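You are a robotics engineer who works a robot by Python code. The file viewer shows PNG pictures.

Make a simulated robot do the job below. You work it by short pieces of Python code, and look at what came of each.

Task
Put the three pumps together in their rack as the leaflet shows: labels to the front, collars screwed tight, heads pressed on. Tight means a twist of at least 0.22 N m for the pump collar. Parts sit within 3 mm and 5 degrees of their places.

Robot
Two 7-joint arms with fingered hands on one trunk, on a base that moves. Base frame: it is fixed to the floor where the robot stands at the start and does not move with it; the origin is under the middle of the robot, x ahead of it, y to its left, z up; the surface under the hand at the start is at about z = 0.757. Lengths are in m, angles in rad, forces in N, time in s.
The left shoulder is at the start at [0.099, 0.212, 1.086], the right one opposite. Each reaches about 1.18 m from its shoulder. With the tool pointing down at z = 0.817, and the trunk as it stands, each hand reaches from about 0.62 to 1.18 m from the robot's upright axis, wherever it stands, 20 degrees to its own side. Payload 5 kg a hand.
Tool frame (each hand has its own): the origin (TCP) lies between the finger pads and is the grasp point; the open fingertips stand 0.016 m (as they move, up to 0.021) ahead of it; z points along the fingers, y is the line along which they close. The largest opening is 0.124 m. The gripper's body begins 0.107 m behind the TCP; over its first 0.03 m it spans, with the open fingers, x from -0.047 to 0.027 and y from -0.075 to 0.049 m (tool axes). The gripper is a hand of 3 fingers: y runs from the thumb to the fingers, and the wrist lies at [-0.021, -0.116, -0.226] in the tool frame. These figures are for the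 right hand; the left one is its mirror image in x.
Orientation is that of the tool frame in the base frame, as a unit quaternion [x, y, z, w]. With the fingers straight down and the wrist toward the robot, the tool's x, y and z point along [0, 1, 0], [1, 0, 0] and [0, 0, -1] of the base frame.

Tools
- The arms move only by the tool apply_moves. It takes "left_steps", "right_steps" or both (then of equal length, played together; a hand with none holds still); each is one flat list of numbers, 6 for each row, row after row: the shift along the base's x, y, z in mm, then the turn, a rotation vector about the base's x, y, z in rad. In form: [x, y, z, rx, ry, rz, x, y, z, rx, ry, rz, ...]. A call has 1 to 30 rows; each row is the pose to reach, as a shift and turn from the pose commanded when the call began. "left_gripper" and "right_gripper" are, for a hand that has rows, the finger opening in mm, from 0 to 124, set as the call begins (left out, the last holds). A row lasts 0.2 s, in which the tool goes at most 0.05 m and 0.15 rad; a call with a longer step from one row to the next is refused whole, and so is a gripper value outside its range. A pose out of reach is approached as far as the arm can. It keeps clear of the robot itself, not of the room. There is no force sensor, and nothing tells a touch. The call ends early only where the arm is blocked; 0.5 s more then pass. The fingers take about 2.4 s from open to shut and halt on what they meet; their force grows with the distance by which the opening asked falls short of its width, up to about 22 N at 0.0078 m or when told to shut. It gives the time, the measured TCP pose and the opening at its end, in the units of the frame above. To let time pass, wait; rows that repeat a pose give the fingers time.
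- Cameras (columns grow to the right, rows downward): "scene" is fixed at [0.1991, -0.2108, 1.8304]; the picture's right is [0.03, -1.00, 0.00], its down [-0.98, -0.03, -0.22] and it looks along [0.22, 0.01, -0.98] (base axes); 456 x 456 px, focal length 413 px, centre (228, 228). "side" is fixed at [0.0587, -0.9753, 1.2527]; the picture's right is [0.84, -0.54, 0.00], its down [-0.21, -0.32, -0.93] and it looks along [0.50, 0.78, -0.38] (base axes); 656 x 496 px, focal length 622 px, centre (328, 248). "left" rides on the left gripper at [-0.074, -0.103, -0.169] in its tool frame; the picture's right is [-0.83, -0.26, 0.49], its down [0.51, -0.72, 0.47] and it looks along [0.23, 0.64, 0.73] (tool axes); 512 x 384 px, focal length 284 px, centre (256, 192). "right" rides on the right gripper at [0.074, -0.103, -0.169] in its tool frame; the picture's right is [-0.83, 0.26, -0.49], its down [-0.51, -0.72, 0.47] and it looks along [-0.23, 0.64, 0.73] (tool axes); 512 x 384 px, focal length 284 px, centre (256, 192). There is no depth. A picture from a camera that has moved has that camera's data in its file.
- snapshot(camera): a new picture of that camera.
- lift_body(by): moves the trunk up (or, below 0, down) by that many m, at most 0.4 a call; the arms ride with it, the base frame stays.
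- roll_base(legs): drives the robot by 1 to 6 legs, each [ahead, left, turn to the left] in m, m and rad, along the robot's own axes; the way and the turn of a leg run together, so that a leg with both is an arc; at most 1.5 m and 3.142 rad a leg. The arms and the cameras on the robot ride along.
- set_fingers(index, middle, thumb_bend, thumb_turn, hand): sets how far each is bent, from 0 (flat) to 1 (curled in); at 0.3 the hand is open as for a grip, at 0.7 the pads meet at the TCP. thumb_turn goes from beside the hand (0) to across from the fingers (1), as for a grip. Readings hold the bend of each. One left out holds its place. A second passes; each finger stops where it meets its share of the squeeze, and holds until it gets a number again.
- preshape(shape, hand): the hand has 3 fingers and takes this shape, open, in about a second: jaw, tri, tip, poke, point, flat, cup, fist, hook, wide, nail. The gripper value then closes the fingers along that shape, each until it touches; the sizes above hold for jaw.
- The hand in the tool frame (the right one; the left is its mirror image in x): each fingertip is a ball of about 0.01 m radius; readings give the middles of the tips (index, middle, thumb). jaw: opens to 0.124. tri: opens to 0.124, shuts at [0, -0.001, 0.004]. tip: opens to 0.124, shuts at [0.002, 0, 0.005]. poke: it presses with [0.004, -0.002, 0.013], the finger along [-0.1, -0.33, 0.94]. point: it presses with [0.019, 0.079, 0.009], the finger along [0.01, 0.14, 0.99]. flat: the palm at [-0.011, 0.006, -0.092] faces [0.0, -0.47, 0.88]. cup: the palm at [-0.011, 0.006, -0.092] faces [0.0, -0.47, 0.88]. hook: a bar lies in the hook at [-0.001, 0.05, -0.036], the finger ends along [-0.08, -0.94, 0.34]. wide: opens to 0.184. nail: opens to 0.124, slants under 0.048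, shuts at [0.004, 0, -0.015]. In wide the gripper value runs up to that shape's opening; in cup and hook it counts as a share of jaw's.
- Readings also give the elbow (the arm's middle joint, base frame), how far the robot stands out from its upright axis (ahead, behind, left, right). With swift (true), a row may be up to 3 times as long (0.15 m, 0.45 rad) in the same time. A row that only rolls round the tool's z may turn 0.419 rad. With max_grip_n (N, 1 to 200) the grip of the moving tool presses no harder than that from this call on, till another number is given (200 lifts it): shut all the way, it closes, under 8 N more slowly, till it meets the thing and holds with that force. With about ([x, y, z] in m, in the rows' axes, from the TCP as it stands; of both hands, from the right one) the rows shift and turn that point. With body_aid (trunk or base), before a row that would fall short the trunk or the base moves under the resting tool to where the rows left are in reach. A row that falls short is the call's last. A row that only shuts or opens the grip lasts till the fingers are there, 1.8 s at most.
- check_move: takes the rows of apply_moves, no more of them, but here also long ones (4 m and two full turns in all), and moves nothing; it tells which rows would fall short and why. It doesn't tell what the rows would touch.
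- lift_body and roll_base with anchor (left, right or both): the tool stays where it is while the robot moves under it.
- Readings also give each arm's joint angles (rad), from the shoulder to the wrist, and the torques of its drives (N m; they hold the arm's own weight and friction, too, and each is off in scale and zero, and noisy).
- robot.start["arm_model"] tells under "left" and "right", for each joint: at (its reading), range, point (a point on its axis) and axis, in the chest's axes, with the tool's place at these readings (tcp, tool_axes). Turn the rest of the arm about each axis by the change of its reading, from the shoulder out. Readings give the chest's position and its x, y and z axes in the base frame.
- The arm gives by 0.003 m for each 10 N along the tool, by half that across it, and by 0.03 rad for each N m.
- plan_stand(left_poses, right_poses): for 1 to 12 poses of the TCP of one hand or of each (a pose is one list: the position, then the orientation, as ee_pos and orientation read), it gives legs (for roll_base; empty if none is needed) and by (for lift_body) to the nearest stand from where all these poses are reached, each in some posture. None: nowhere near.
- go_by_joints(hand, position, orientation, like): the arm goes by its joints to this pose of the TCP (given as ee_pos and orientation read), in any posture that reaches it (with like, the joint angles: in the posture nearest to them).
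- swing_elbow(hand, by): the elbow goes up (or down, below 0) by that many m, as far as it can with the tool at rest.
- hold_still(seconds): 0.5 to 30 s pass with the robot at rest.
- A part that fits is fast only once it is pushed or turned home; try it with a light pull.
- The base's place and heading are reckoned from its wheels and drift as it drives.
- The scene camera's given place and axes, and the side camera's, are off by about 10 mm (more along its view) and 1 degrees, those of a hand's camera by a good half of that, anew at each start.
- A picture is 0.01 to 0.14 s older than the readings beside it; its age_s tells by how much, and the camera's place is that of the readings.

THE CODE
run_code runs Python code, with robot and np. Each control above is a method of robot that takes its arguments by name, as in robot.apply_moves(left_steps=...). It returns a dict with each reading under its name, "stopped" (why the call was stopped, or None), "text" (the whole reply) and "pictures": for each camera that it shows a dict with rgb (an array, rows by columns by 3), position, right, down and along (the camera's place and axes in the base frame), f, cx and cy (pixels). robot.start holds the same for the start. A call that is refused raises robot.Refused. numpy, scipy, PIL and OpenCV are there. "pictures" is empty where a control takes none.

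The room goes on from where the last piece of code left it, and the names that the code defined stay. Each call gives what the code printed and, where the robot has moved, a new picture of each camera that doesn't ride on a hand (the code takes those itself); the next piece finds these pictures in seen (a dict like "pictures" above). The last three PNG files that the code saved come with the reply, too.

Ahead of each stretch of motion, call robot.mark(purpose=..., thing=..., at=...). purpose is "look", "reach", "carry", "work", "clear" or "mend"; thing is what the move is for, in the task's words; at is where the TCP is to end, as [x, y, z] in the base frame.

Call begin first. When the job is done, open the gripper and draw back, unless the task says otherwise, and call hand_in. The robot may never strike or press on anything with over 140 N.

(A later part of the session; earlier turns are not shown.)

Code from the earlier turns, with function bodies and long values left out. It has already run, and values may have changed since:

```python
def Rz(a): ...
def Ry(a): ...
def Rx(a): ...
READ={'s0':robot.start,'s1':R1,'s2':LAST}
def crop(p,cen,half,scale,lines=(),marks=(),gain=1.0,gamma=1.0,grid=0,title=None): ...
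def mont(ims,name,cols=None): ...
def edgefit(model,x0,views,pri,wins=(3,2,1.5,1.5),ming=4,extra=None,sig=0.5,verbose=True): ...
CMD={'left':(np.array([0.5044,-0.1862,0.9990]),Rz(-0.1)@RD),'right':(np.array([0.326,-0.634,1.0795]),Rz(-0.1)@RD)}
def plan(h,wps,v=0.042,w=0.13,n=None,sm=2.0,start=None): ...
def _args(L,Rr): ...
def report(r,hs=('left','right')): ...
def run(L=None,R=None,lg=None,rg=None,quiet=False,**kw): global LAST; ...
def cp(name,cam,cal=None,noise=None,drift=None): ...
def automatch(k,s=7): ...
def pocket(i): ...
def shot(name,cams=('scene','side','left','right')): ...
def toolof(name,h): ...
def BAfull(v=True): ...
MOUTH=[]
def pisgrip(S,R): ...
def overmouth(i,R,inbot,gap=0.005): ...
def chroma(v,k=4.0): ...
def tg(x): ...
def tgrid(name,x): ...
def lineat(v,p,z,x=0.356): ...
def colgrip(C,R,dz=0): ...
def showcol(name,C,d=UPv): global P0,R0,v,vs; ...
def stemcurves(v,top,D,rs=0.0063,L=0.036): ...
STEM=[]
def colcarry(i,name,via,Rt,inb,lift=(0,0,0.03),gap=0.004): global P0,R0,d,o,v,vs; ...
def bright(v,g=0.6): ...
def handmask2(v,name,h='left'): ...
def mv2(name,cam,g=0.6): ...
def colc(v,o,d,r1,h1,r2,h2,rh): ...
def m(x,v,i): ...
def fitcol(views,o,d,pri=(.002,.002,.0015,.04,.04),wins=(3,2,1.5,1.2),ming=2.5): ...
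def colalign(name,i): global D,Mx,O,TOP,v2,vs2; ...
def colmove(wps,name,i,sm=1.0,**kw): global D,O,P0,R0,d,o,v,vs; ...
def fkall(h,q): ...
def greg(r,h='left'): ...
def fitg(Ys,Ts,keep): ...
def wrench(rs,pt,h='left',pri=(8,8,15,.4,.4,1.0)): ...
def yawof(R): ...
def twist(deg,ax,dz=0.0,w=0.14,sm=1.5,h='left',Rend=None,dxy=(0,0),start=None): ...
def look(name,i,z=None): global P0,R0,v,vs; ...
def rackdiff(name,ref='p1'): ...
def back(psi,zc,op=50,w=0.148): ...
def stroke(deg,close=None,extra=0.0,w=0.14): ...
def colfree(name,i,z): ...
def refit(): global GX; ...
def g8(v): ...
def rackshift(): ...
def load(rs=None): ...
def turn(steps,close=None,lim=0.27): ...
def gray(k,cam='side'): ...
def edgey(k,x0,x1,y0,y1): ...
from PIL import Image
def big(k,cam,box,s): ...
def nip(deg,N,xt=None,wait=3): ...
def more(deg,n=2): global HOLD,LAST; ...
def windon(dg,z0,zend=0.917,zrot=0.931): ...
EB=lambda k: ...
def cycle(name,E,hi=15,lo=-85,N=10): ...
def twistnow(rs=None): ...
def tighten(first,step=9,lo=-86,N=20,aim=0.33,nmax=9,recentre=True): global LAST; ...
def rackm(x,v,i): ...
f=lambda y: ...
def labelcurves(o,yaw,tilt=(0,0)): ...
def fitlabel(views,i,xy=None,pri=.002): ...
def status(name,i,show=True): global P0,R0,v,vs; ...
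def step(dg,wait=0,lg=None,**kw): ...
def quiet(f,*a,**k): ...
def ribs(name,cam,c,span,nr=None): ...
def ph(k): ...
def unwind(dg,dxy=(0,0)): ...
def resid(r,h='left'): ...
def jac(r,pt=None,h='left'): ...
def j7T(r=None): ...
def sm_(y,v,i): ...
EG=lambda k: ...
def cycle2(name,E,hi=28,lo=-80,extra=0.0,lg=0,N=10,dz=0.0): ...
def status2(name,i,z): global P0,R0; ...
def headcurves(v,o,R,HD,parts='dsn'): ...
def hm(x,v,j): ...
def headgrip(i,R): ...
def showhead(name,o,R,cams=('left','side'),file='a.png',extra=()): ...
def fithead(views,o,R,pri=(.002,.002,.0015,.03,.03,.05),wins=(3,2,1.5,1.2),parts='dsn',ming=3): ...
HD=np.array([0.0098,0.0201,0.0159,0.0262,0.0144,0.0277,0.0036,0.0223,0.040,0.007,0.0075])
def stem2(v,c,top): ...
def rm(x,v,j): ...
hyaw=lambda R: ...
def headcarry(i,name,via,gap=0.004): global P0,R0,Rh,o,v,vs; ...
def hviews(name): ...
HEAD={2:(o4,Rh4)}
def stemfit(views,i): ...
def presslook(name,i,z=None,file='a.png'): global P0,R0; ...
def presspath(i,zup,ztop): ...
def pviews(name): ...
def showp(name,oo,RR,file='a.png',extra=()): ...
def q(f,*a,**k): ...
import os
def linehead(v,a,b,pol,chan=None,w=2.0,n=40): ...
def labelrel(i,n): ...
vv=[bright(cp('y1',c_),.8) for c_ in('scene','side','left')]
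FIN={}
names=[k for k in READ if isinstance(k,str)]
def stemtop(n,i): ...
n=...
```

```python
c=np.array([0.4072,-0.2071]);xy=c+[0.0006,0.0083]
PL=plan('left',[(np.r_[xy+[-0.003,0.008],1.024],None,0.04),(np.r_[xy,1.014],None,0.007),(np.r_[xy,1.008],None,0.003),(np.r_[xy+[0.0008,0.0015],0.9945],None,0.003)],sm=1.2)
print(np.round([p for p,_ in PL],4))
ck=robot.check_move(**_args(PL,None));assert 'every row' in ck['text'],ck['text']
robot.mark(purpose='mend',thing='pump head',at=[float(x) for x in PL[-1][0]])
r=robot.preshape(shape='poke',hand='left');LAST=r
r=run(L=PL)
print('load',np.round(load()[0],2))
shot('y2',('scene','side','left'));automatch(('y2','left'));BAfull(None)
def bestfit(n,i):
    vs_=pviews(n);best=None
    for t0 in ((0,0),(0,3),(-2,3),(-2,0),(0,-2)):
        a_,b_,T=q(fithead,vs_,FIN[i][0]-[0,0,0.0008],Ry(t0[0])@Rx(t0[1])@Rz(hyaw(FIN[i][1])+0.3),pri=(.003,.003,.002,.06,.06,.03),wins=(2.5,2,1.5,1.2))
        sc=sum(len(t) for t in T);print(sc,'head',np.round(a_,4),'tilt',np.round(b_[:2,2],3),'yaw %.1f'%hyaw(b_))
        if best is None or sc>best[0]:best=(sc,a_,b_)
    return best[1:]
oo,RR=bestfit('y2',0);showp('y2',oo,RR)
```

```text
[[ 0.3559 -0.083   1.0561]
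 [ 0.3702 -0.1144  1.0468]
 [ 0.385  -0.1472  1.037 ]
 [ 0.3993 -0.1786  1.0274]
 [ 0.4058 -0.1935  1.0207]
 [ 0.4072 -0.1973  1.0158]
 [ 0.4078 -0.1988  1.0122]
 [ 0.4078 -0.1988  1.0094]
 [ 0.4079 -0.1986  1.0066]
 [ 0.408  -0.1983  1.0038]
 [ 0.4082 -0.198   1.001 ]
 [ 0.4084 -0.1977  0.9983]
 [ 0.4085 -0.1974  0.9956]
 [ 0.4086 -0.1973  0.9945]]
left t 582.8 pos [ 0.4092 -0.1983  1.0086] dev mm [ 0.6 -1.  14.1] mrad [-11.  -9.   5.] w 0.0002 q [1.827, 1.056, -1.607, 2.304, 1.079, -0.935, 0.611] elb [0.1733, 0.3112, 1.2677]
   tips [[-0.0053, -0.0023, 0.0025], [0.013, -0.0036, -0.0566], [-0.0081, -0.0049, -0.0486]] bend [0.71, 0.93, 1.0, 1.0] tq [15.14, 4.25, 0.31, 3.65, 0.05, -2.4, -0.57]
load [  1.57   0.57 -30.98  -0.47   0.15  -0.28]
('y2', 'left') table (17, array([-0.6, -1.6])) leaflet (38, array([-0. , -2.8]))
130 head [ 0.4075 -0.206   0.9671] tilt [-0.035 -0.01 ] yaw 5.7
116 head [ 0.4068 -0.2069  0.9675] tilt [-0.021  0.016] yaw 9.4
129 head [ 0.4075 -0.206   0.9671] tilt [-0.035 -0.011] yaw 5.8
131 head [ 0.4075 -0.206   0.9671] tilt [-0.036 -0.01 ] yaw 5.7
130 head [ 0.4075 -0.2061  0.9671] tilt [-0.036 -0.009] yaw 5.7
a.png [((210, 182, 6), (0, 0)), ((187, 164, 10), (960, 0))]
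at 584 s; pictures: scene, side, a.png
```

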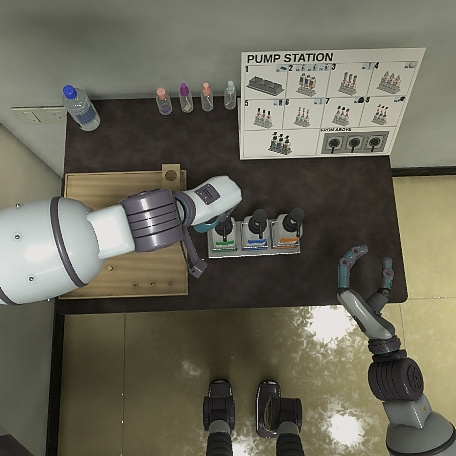

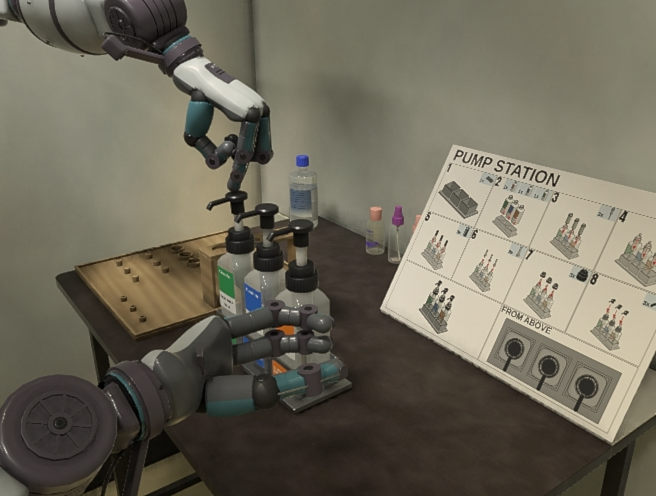

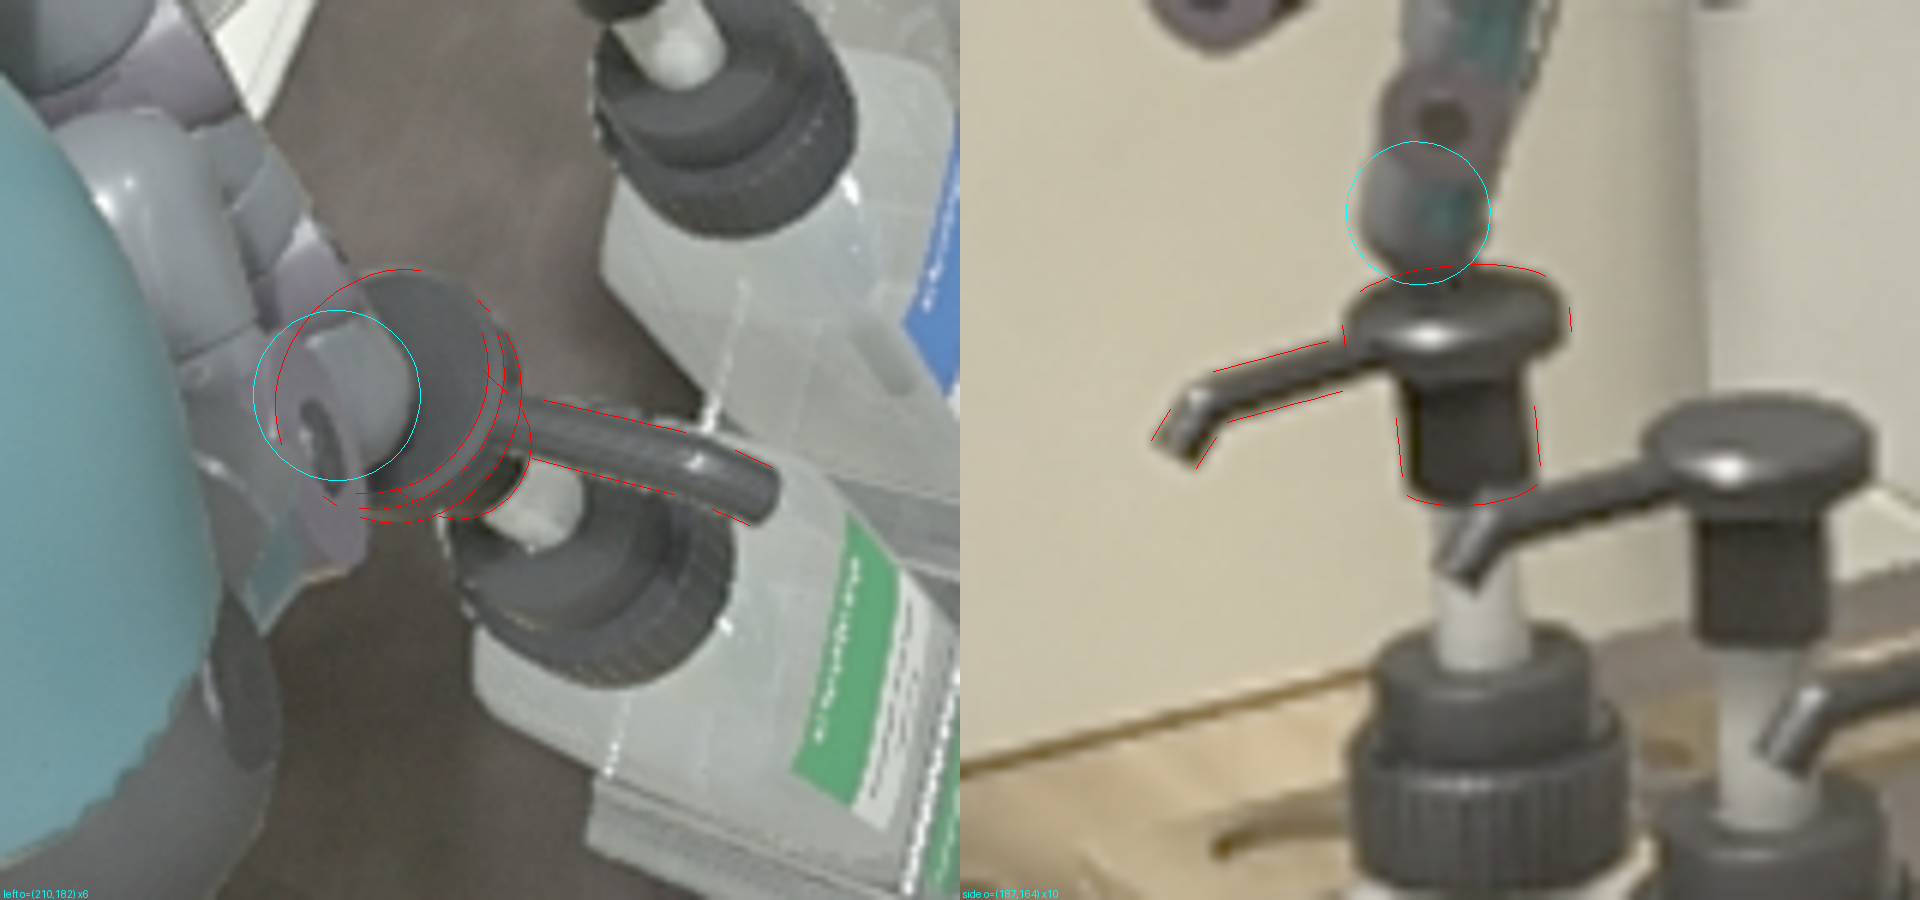

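```python
p0=CMD['left'][0].copy();tp=np.array([0.35,-0.06,1.06])
PL=plan('left',[(np.r_[p0[:2]+[-0.0008,-0.001],1.012],None,0.006),(np.r_[p0[:2]+[-0.002,0.004],1.028],None,0.014),(tp,None,0.04)],sm=1.2)
ck=robot.check_move(**_args(PL,None));assert 'every row' in ck['text'],ck['text']
robot.mark(purpose='clear',thing='pump head',at=[float(x) for x in tp])
r=run(L=PL)
r=robot.preshape(shape='jaw',hand='left');LAST=r;report(r,['left'])
shot('y3',('scene','side','left','right'));automatch(('y3','left'));BAfull(None)
vv=[bright(cp('y3',c_),.8) for c_ in('scene','side','left')]
for w in vv:w['mask']=np.ones(w['rgb'].shape[:2],bool)
for i in range(3):
    a_,b_,T=q(fithead,vv,FIN[i][0],Rz(hyaw(FIN[i][1])),pri=(.003,.003,.002,.1,.1,.05),wins=(2,1.5,1.2,1.2));HEAD[i]=(a_,b_)
    x=q(colfree,'y3',i,0.9107)
    print(i,np.round(a_,4),'off pocket mm',np.round((a_-pocket(i))[:2]*1000,1),'tilt',np.round(b_[:2,2],3),'yaw rel %.1f'%(hyaw(b_)-4.35),'collar',np.round(x[:3],4),'dz %.1f'%((a_[2]-x[2])*1000))
    labelrel(i,'y3')
print(rackshift())
mont([crop(cp('y3','side'),(270,290),(95,115),4,[],gamma=.7),crop(cp('y3','scene'),pocket(1)+[0,0,0.87],(53,40),9,[c for k in range(3) for c,_ in headcurves(cp('y3','scene'),*HEAD[k],HD)],gamma=.7)],'a.png')
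Image.fromarray(cp('y3','left')['rgb']).resize((1024,768),Image.BICUBIC).save('b.png')
```

```text
left t 589.7 pos [ 0.3502 -0.059   1.0611] dev mm [0.2 1.  1.1] mrad [0. 0. 5.] w 0.0002 q [1.866, 1.445, -1.536, 2.409, 1.389, -0.92, 0.241] elb [0.0032, 0.38, 1.2927]
   tips [[-0.0047, 0.002, 0.0041], [0.013, -0.0036, -0.0566], [-0.009, -0.0044, -0.0505]] bend [0.71, 0.93, 1.0, 1.0] tq [20.03, 3.61, 14.55, 4.87, -0.3, 0.79, 0.03]
left t 590.6 pos [ 0.3505 -0.0591  1.0615] dev mm [0.5 0.9 1.5] mrad [0. 0. 5.] w 0.115 q [1.866, 1.442, -1.534, 2.407, 1.391, -0.922, 0.243] elb [0.003, 0.3784, 1.2964]
   tips [[-0.008, 0.065, 0.0069], [0.0149, 0.0685, 0.0045], [-0.0012, -0.0696, 0.0034]] bend [0.32, 0.32, 0.35, 0.98] tq [20.11, 3.25, 15.19, 4.68, -0.42, 0.92, -0.1]
('y3', 'left') table (21, array([-0.2, -1.8])) leaflet (53, array([ 0. , -3.6]))
0 [ 0.4077 -0.2064  0.9679] off pocket mm [0.1 0.6] tilt [ 0.001 -0.005] yaw rel 1.9 collar [ 0.4073 -0.2065  0.9106] dz 57.3
0 y3 label lo 6.5 (0.12) hi 6.7 (0.12)  base 4.3 (0.11) wall 4.9 (0.15)  fit 7.0
1 [ 0.4133 -0.2838  0.968 ] off pocket mm [-0.2  0.9] tilt [ 0.008 -0.012] yaw rel -1.1 collar [ 0.413  -0.2838  0.9105] dz 57.5
1 y3 label lo 4.4 (0.10) hi 6.8 (0.35)  base 4.4 (0.09) wall 4.8 (0.17)  fit 5.2
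2 [ 0.4187 -0.3634  0.9678] off pocket mm [-0.7 -0.8] tilt [-0.012 -0.01 ] yaw rel -1.8 collar [ 0.4186 -0.3629  0.9105] dz 57.3
2 y3 label lo 2.3 (0.20) hi -2.0 (0.42)  base 4.5 (0.10) wall 4.6 (0.53)  fit 2.8
[ 0.03 -0.02  0.03  0.01]
a.png [((175, 175, 4), (0, 0)), ((203, 189, 9), (954, 0))]
at 594 s; pictures: scene, side, a.png, b.png
```

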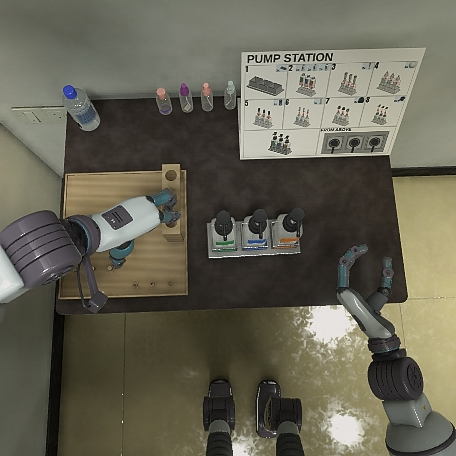

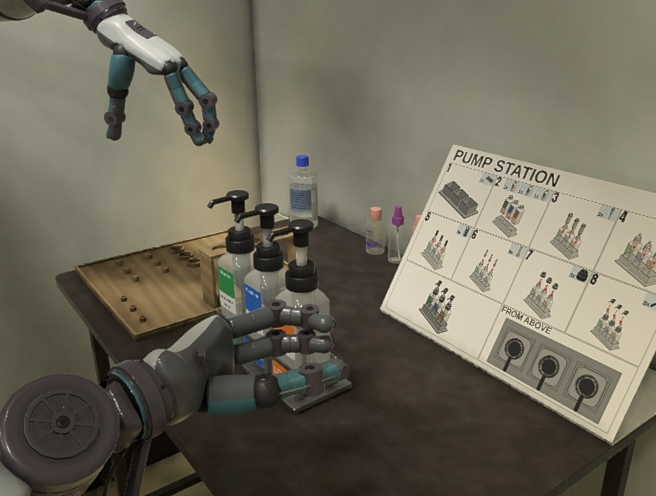

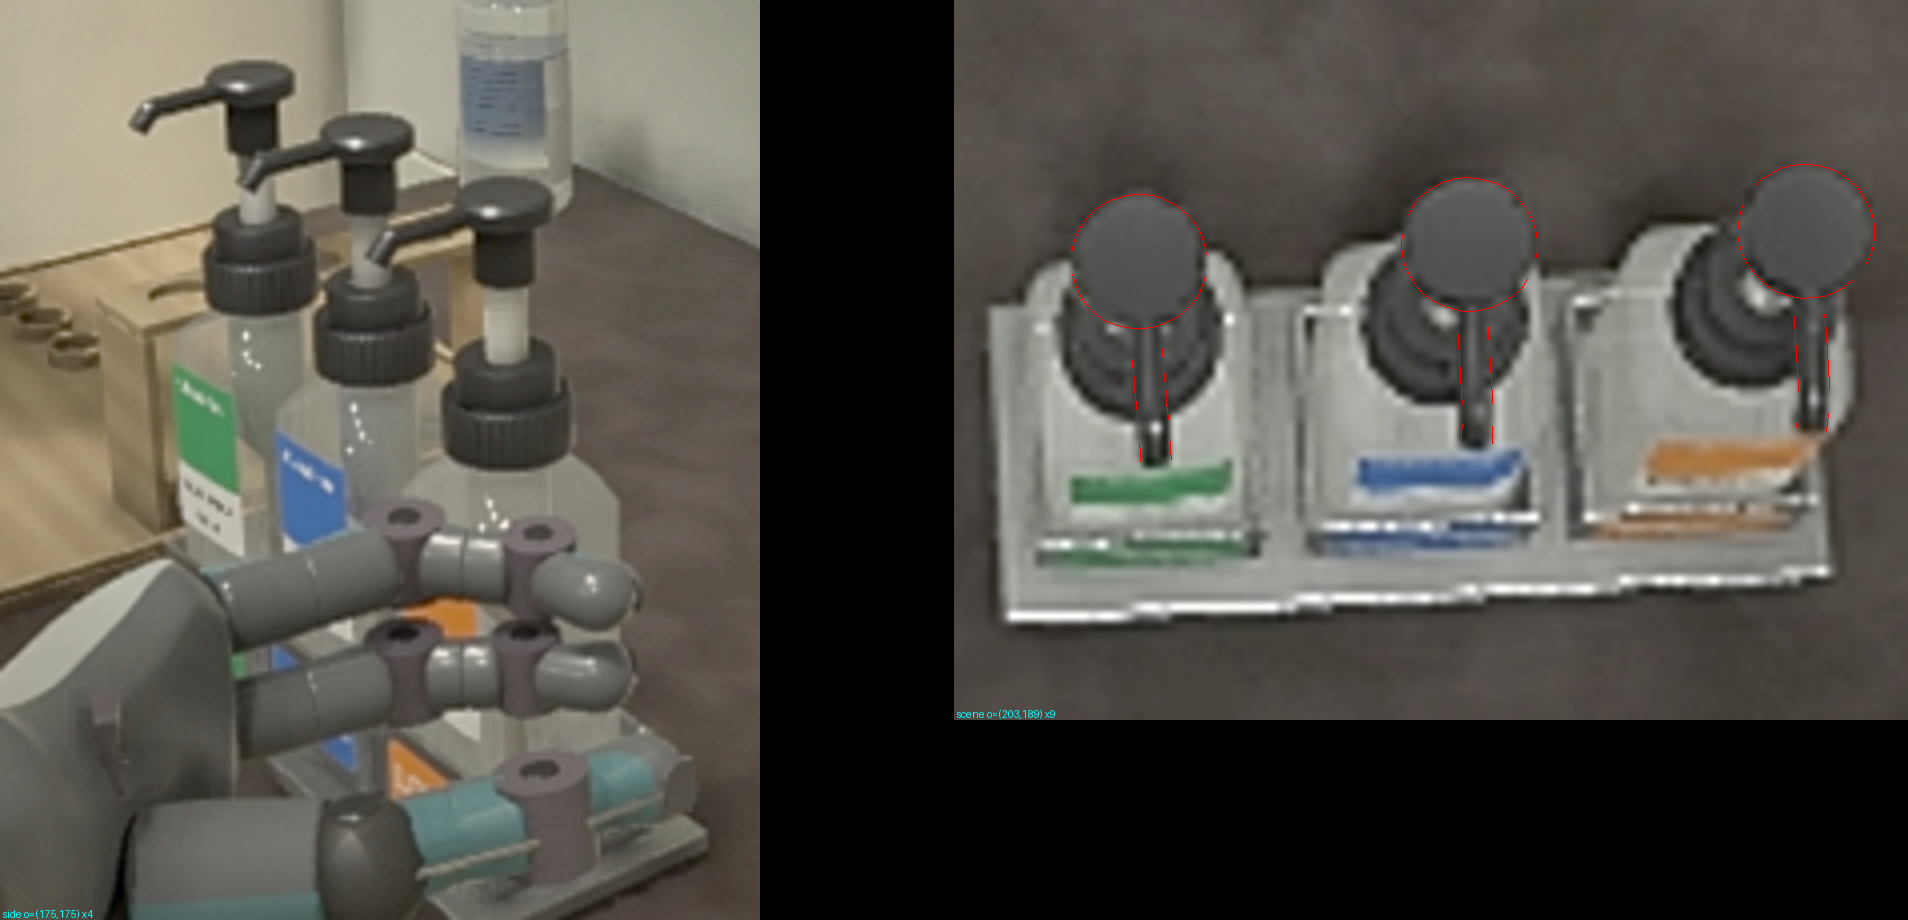

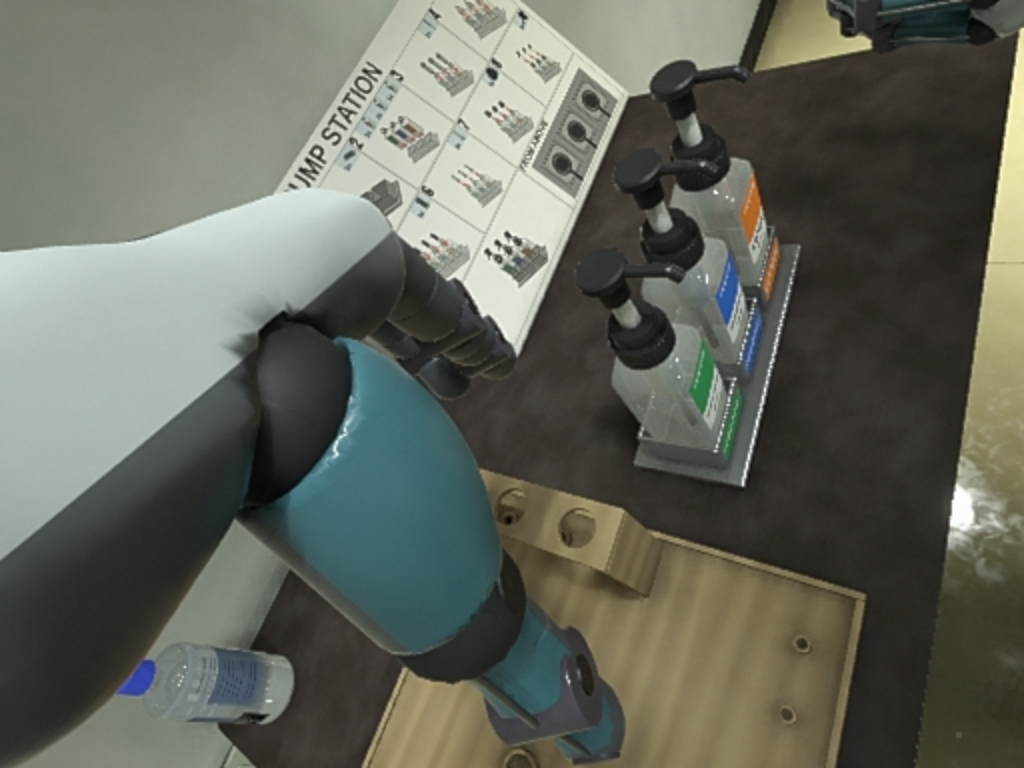

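Request:
hand_in()

```text
Handed in.
```

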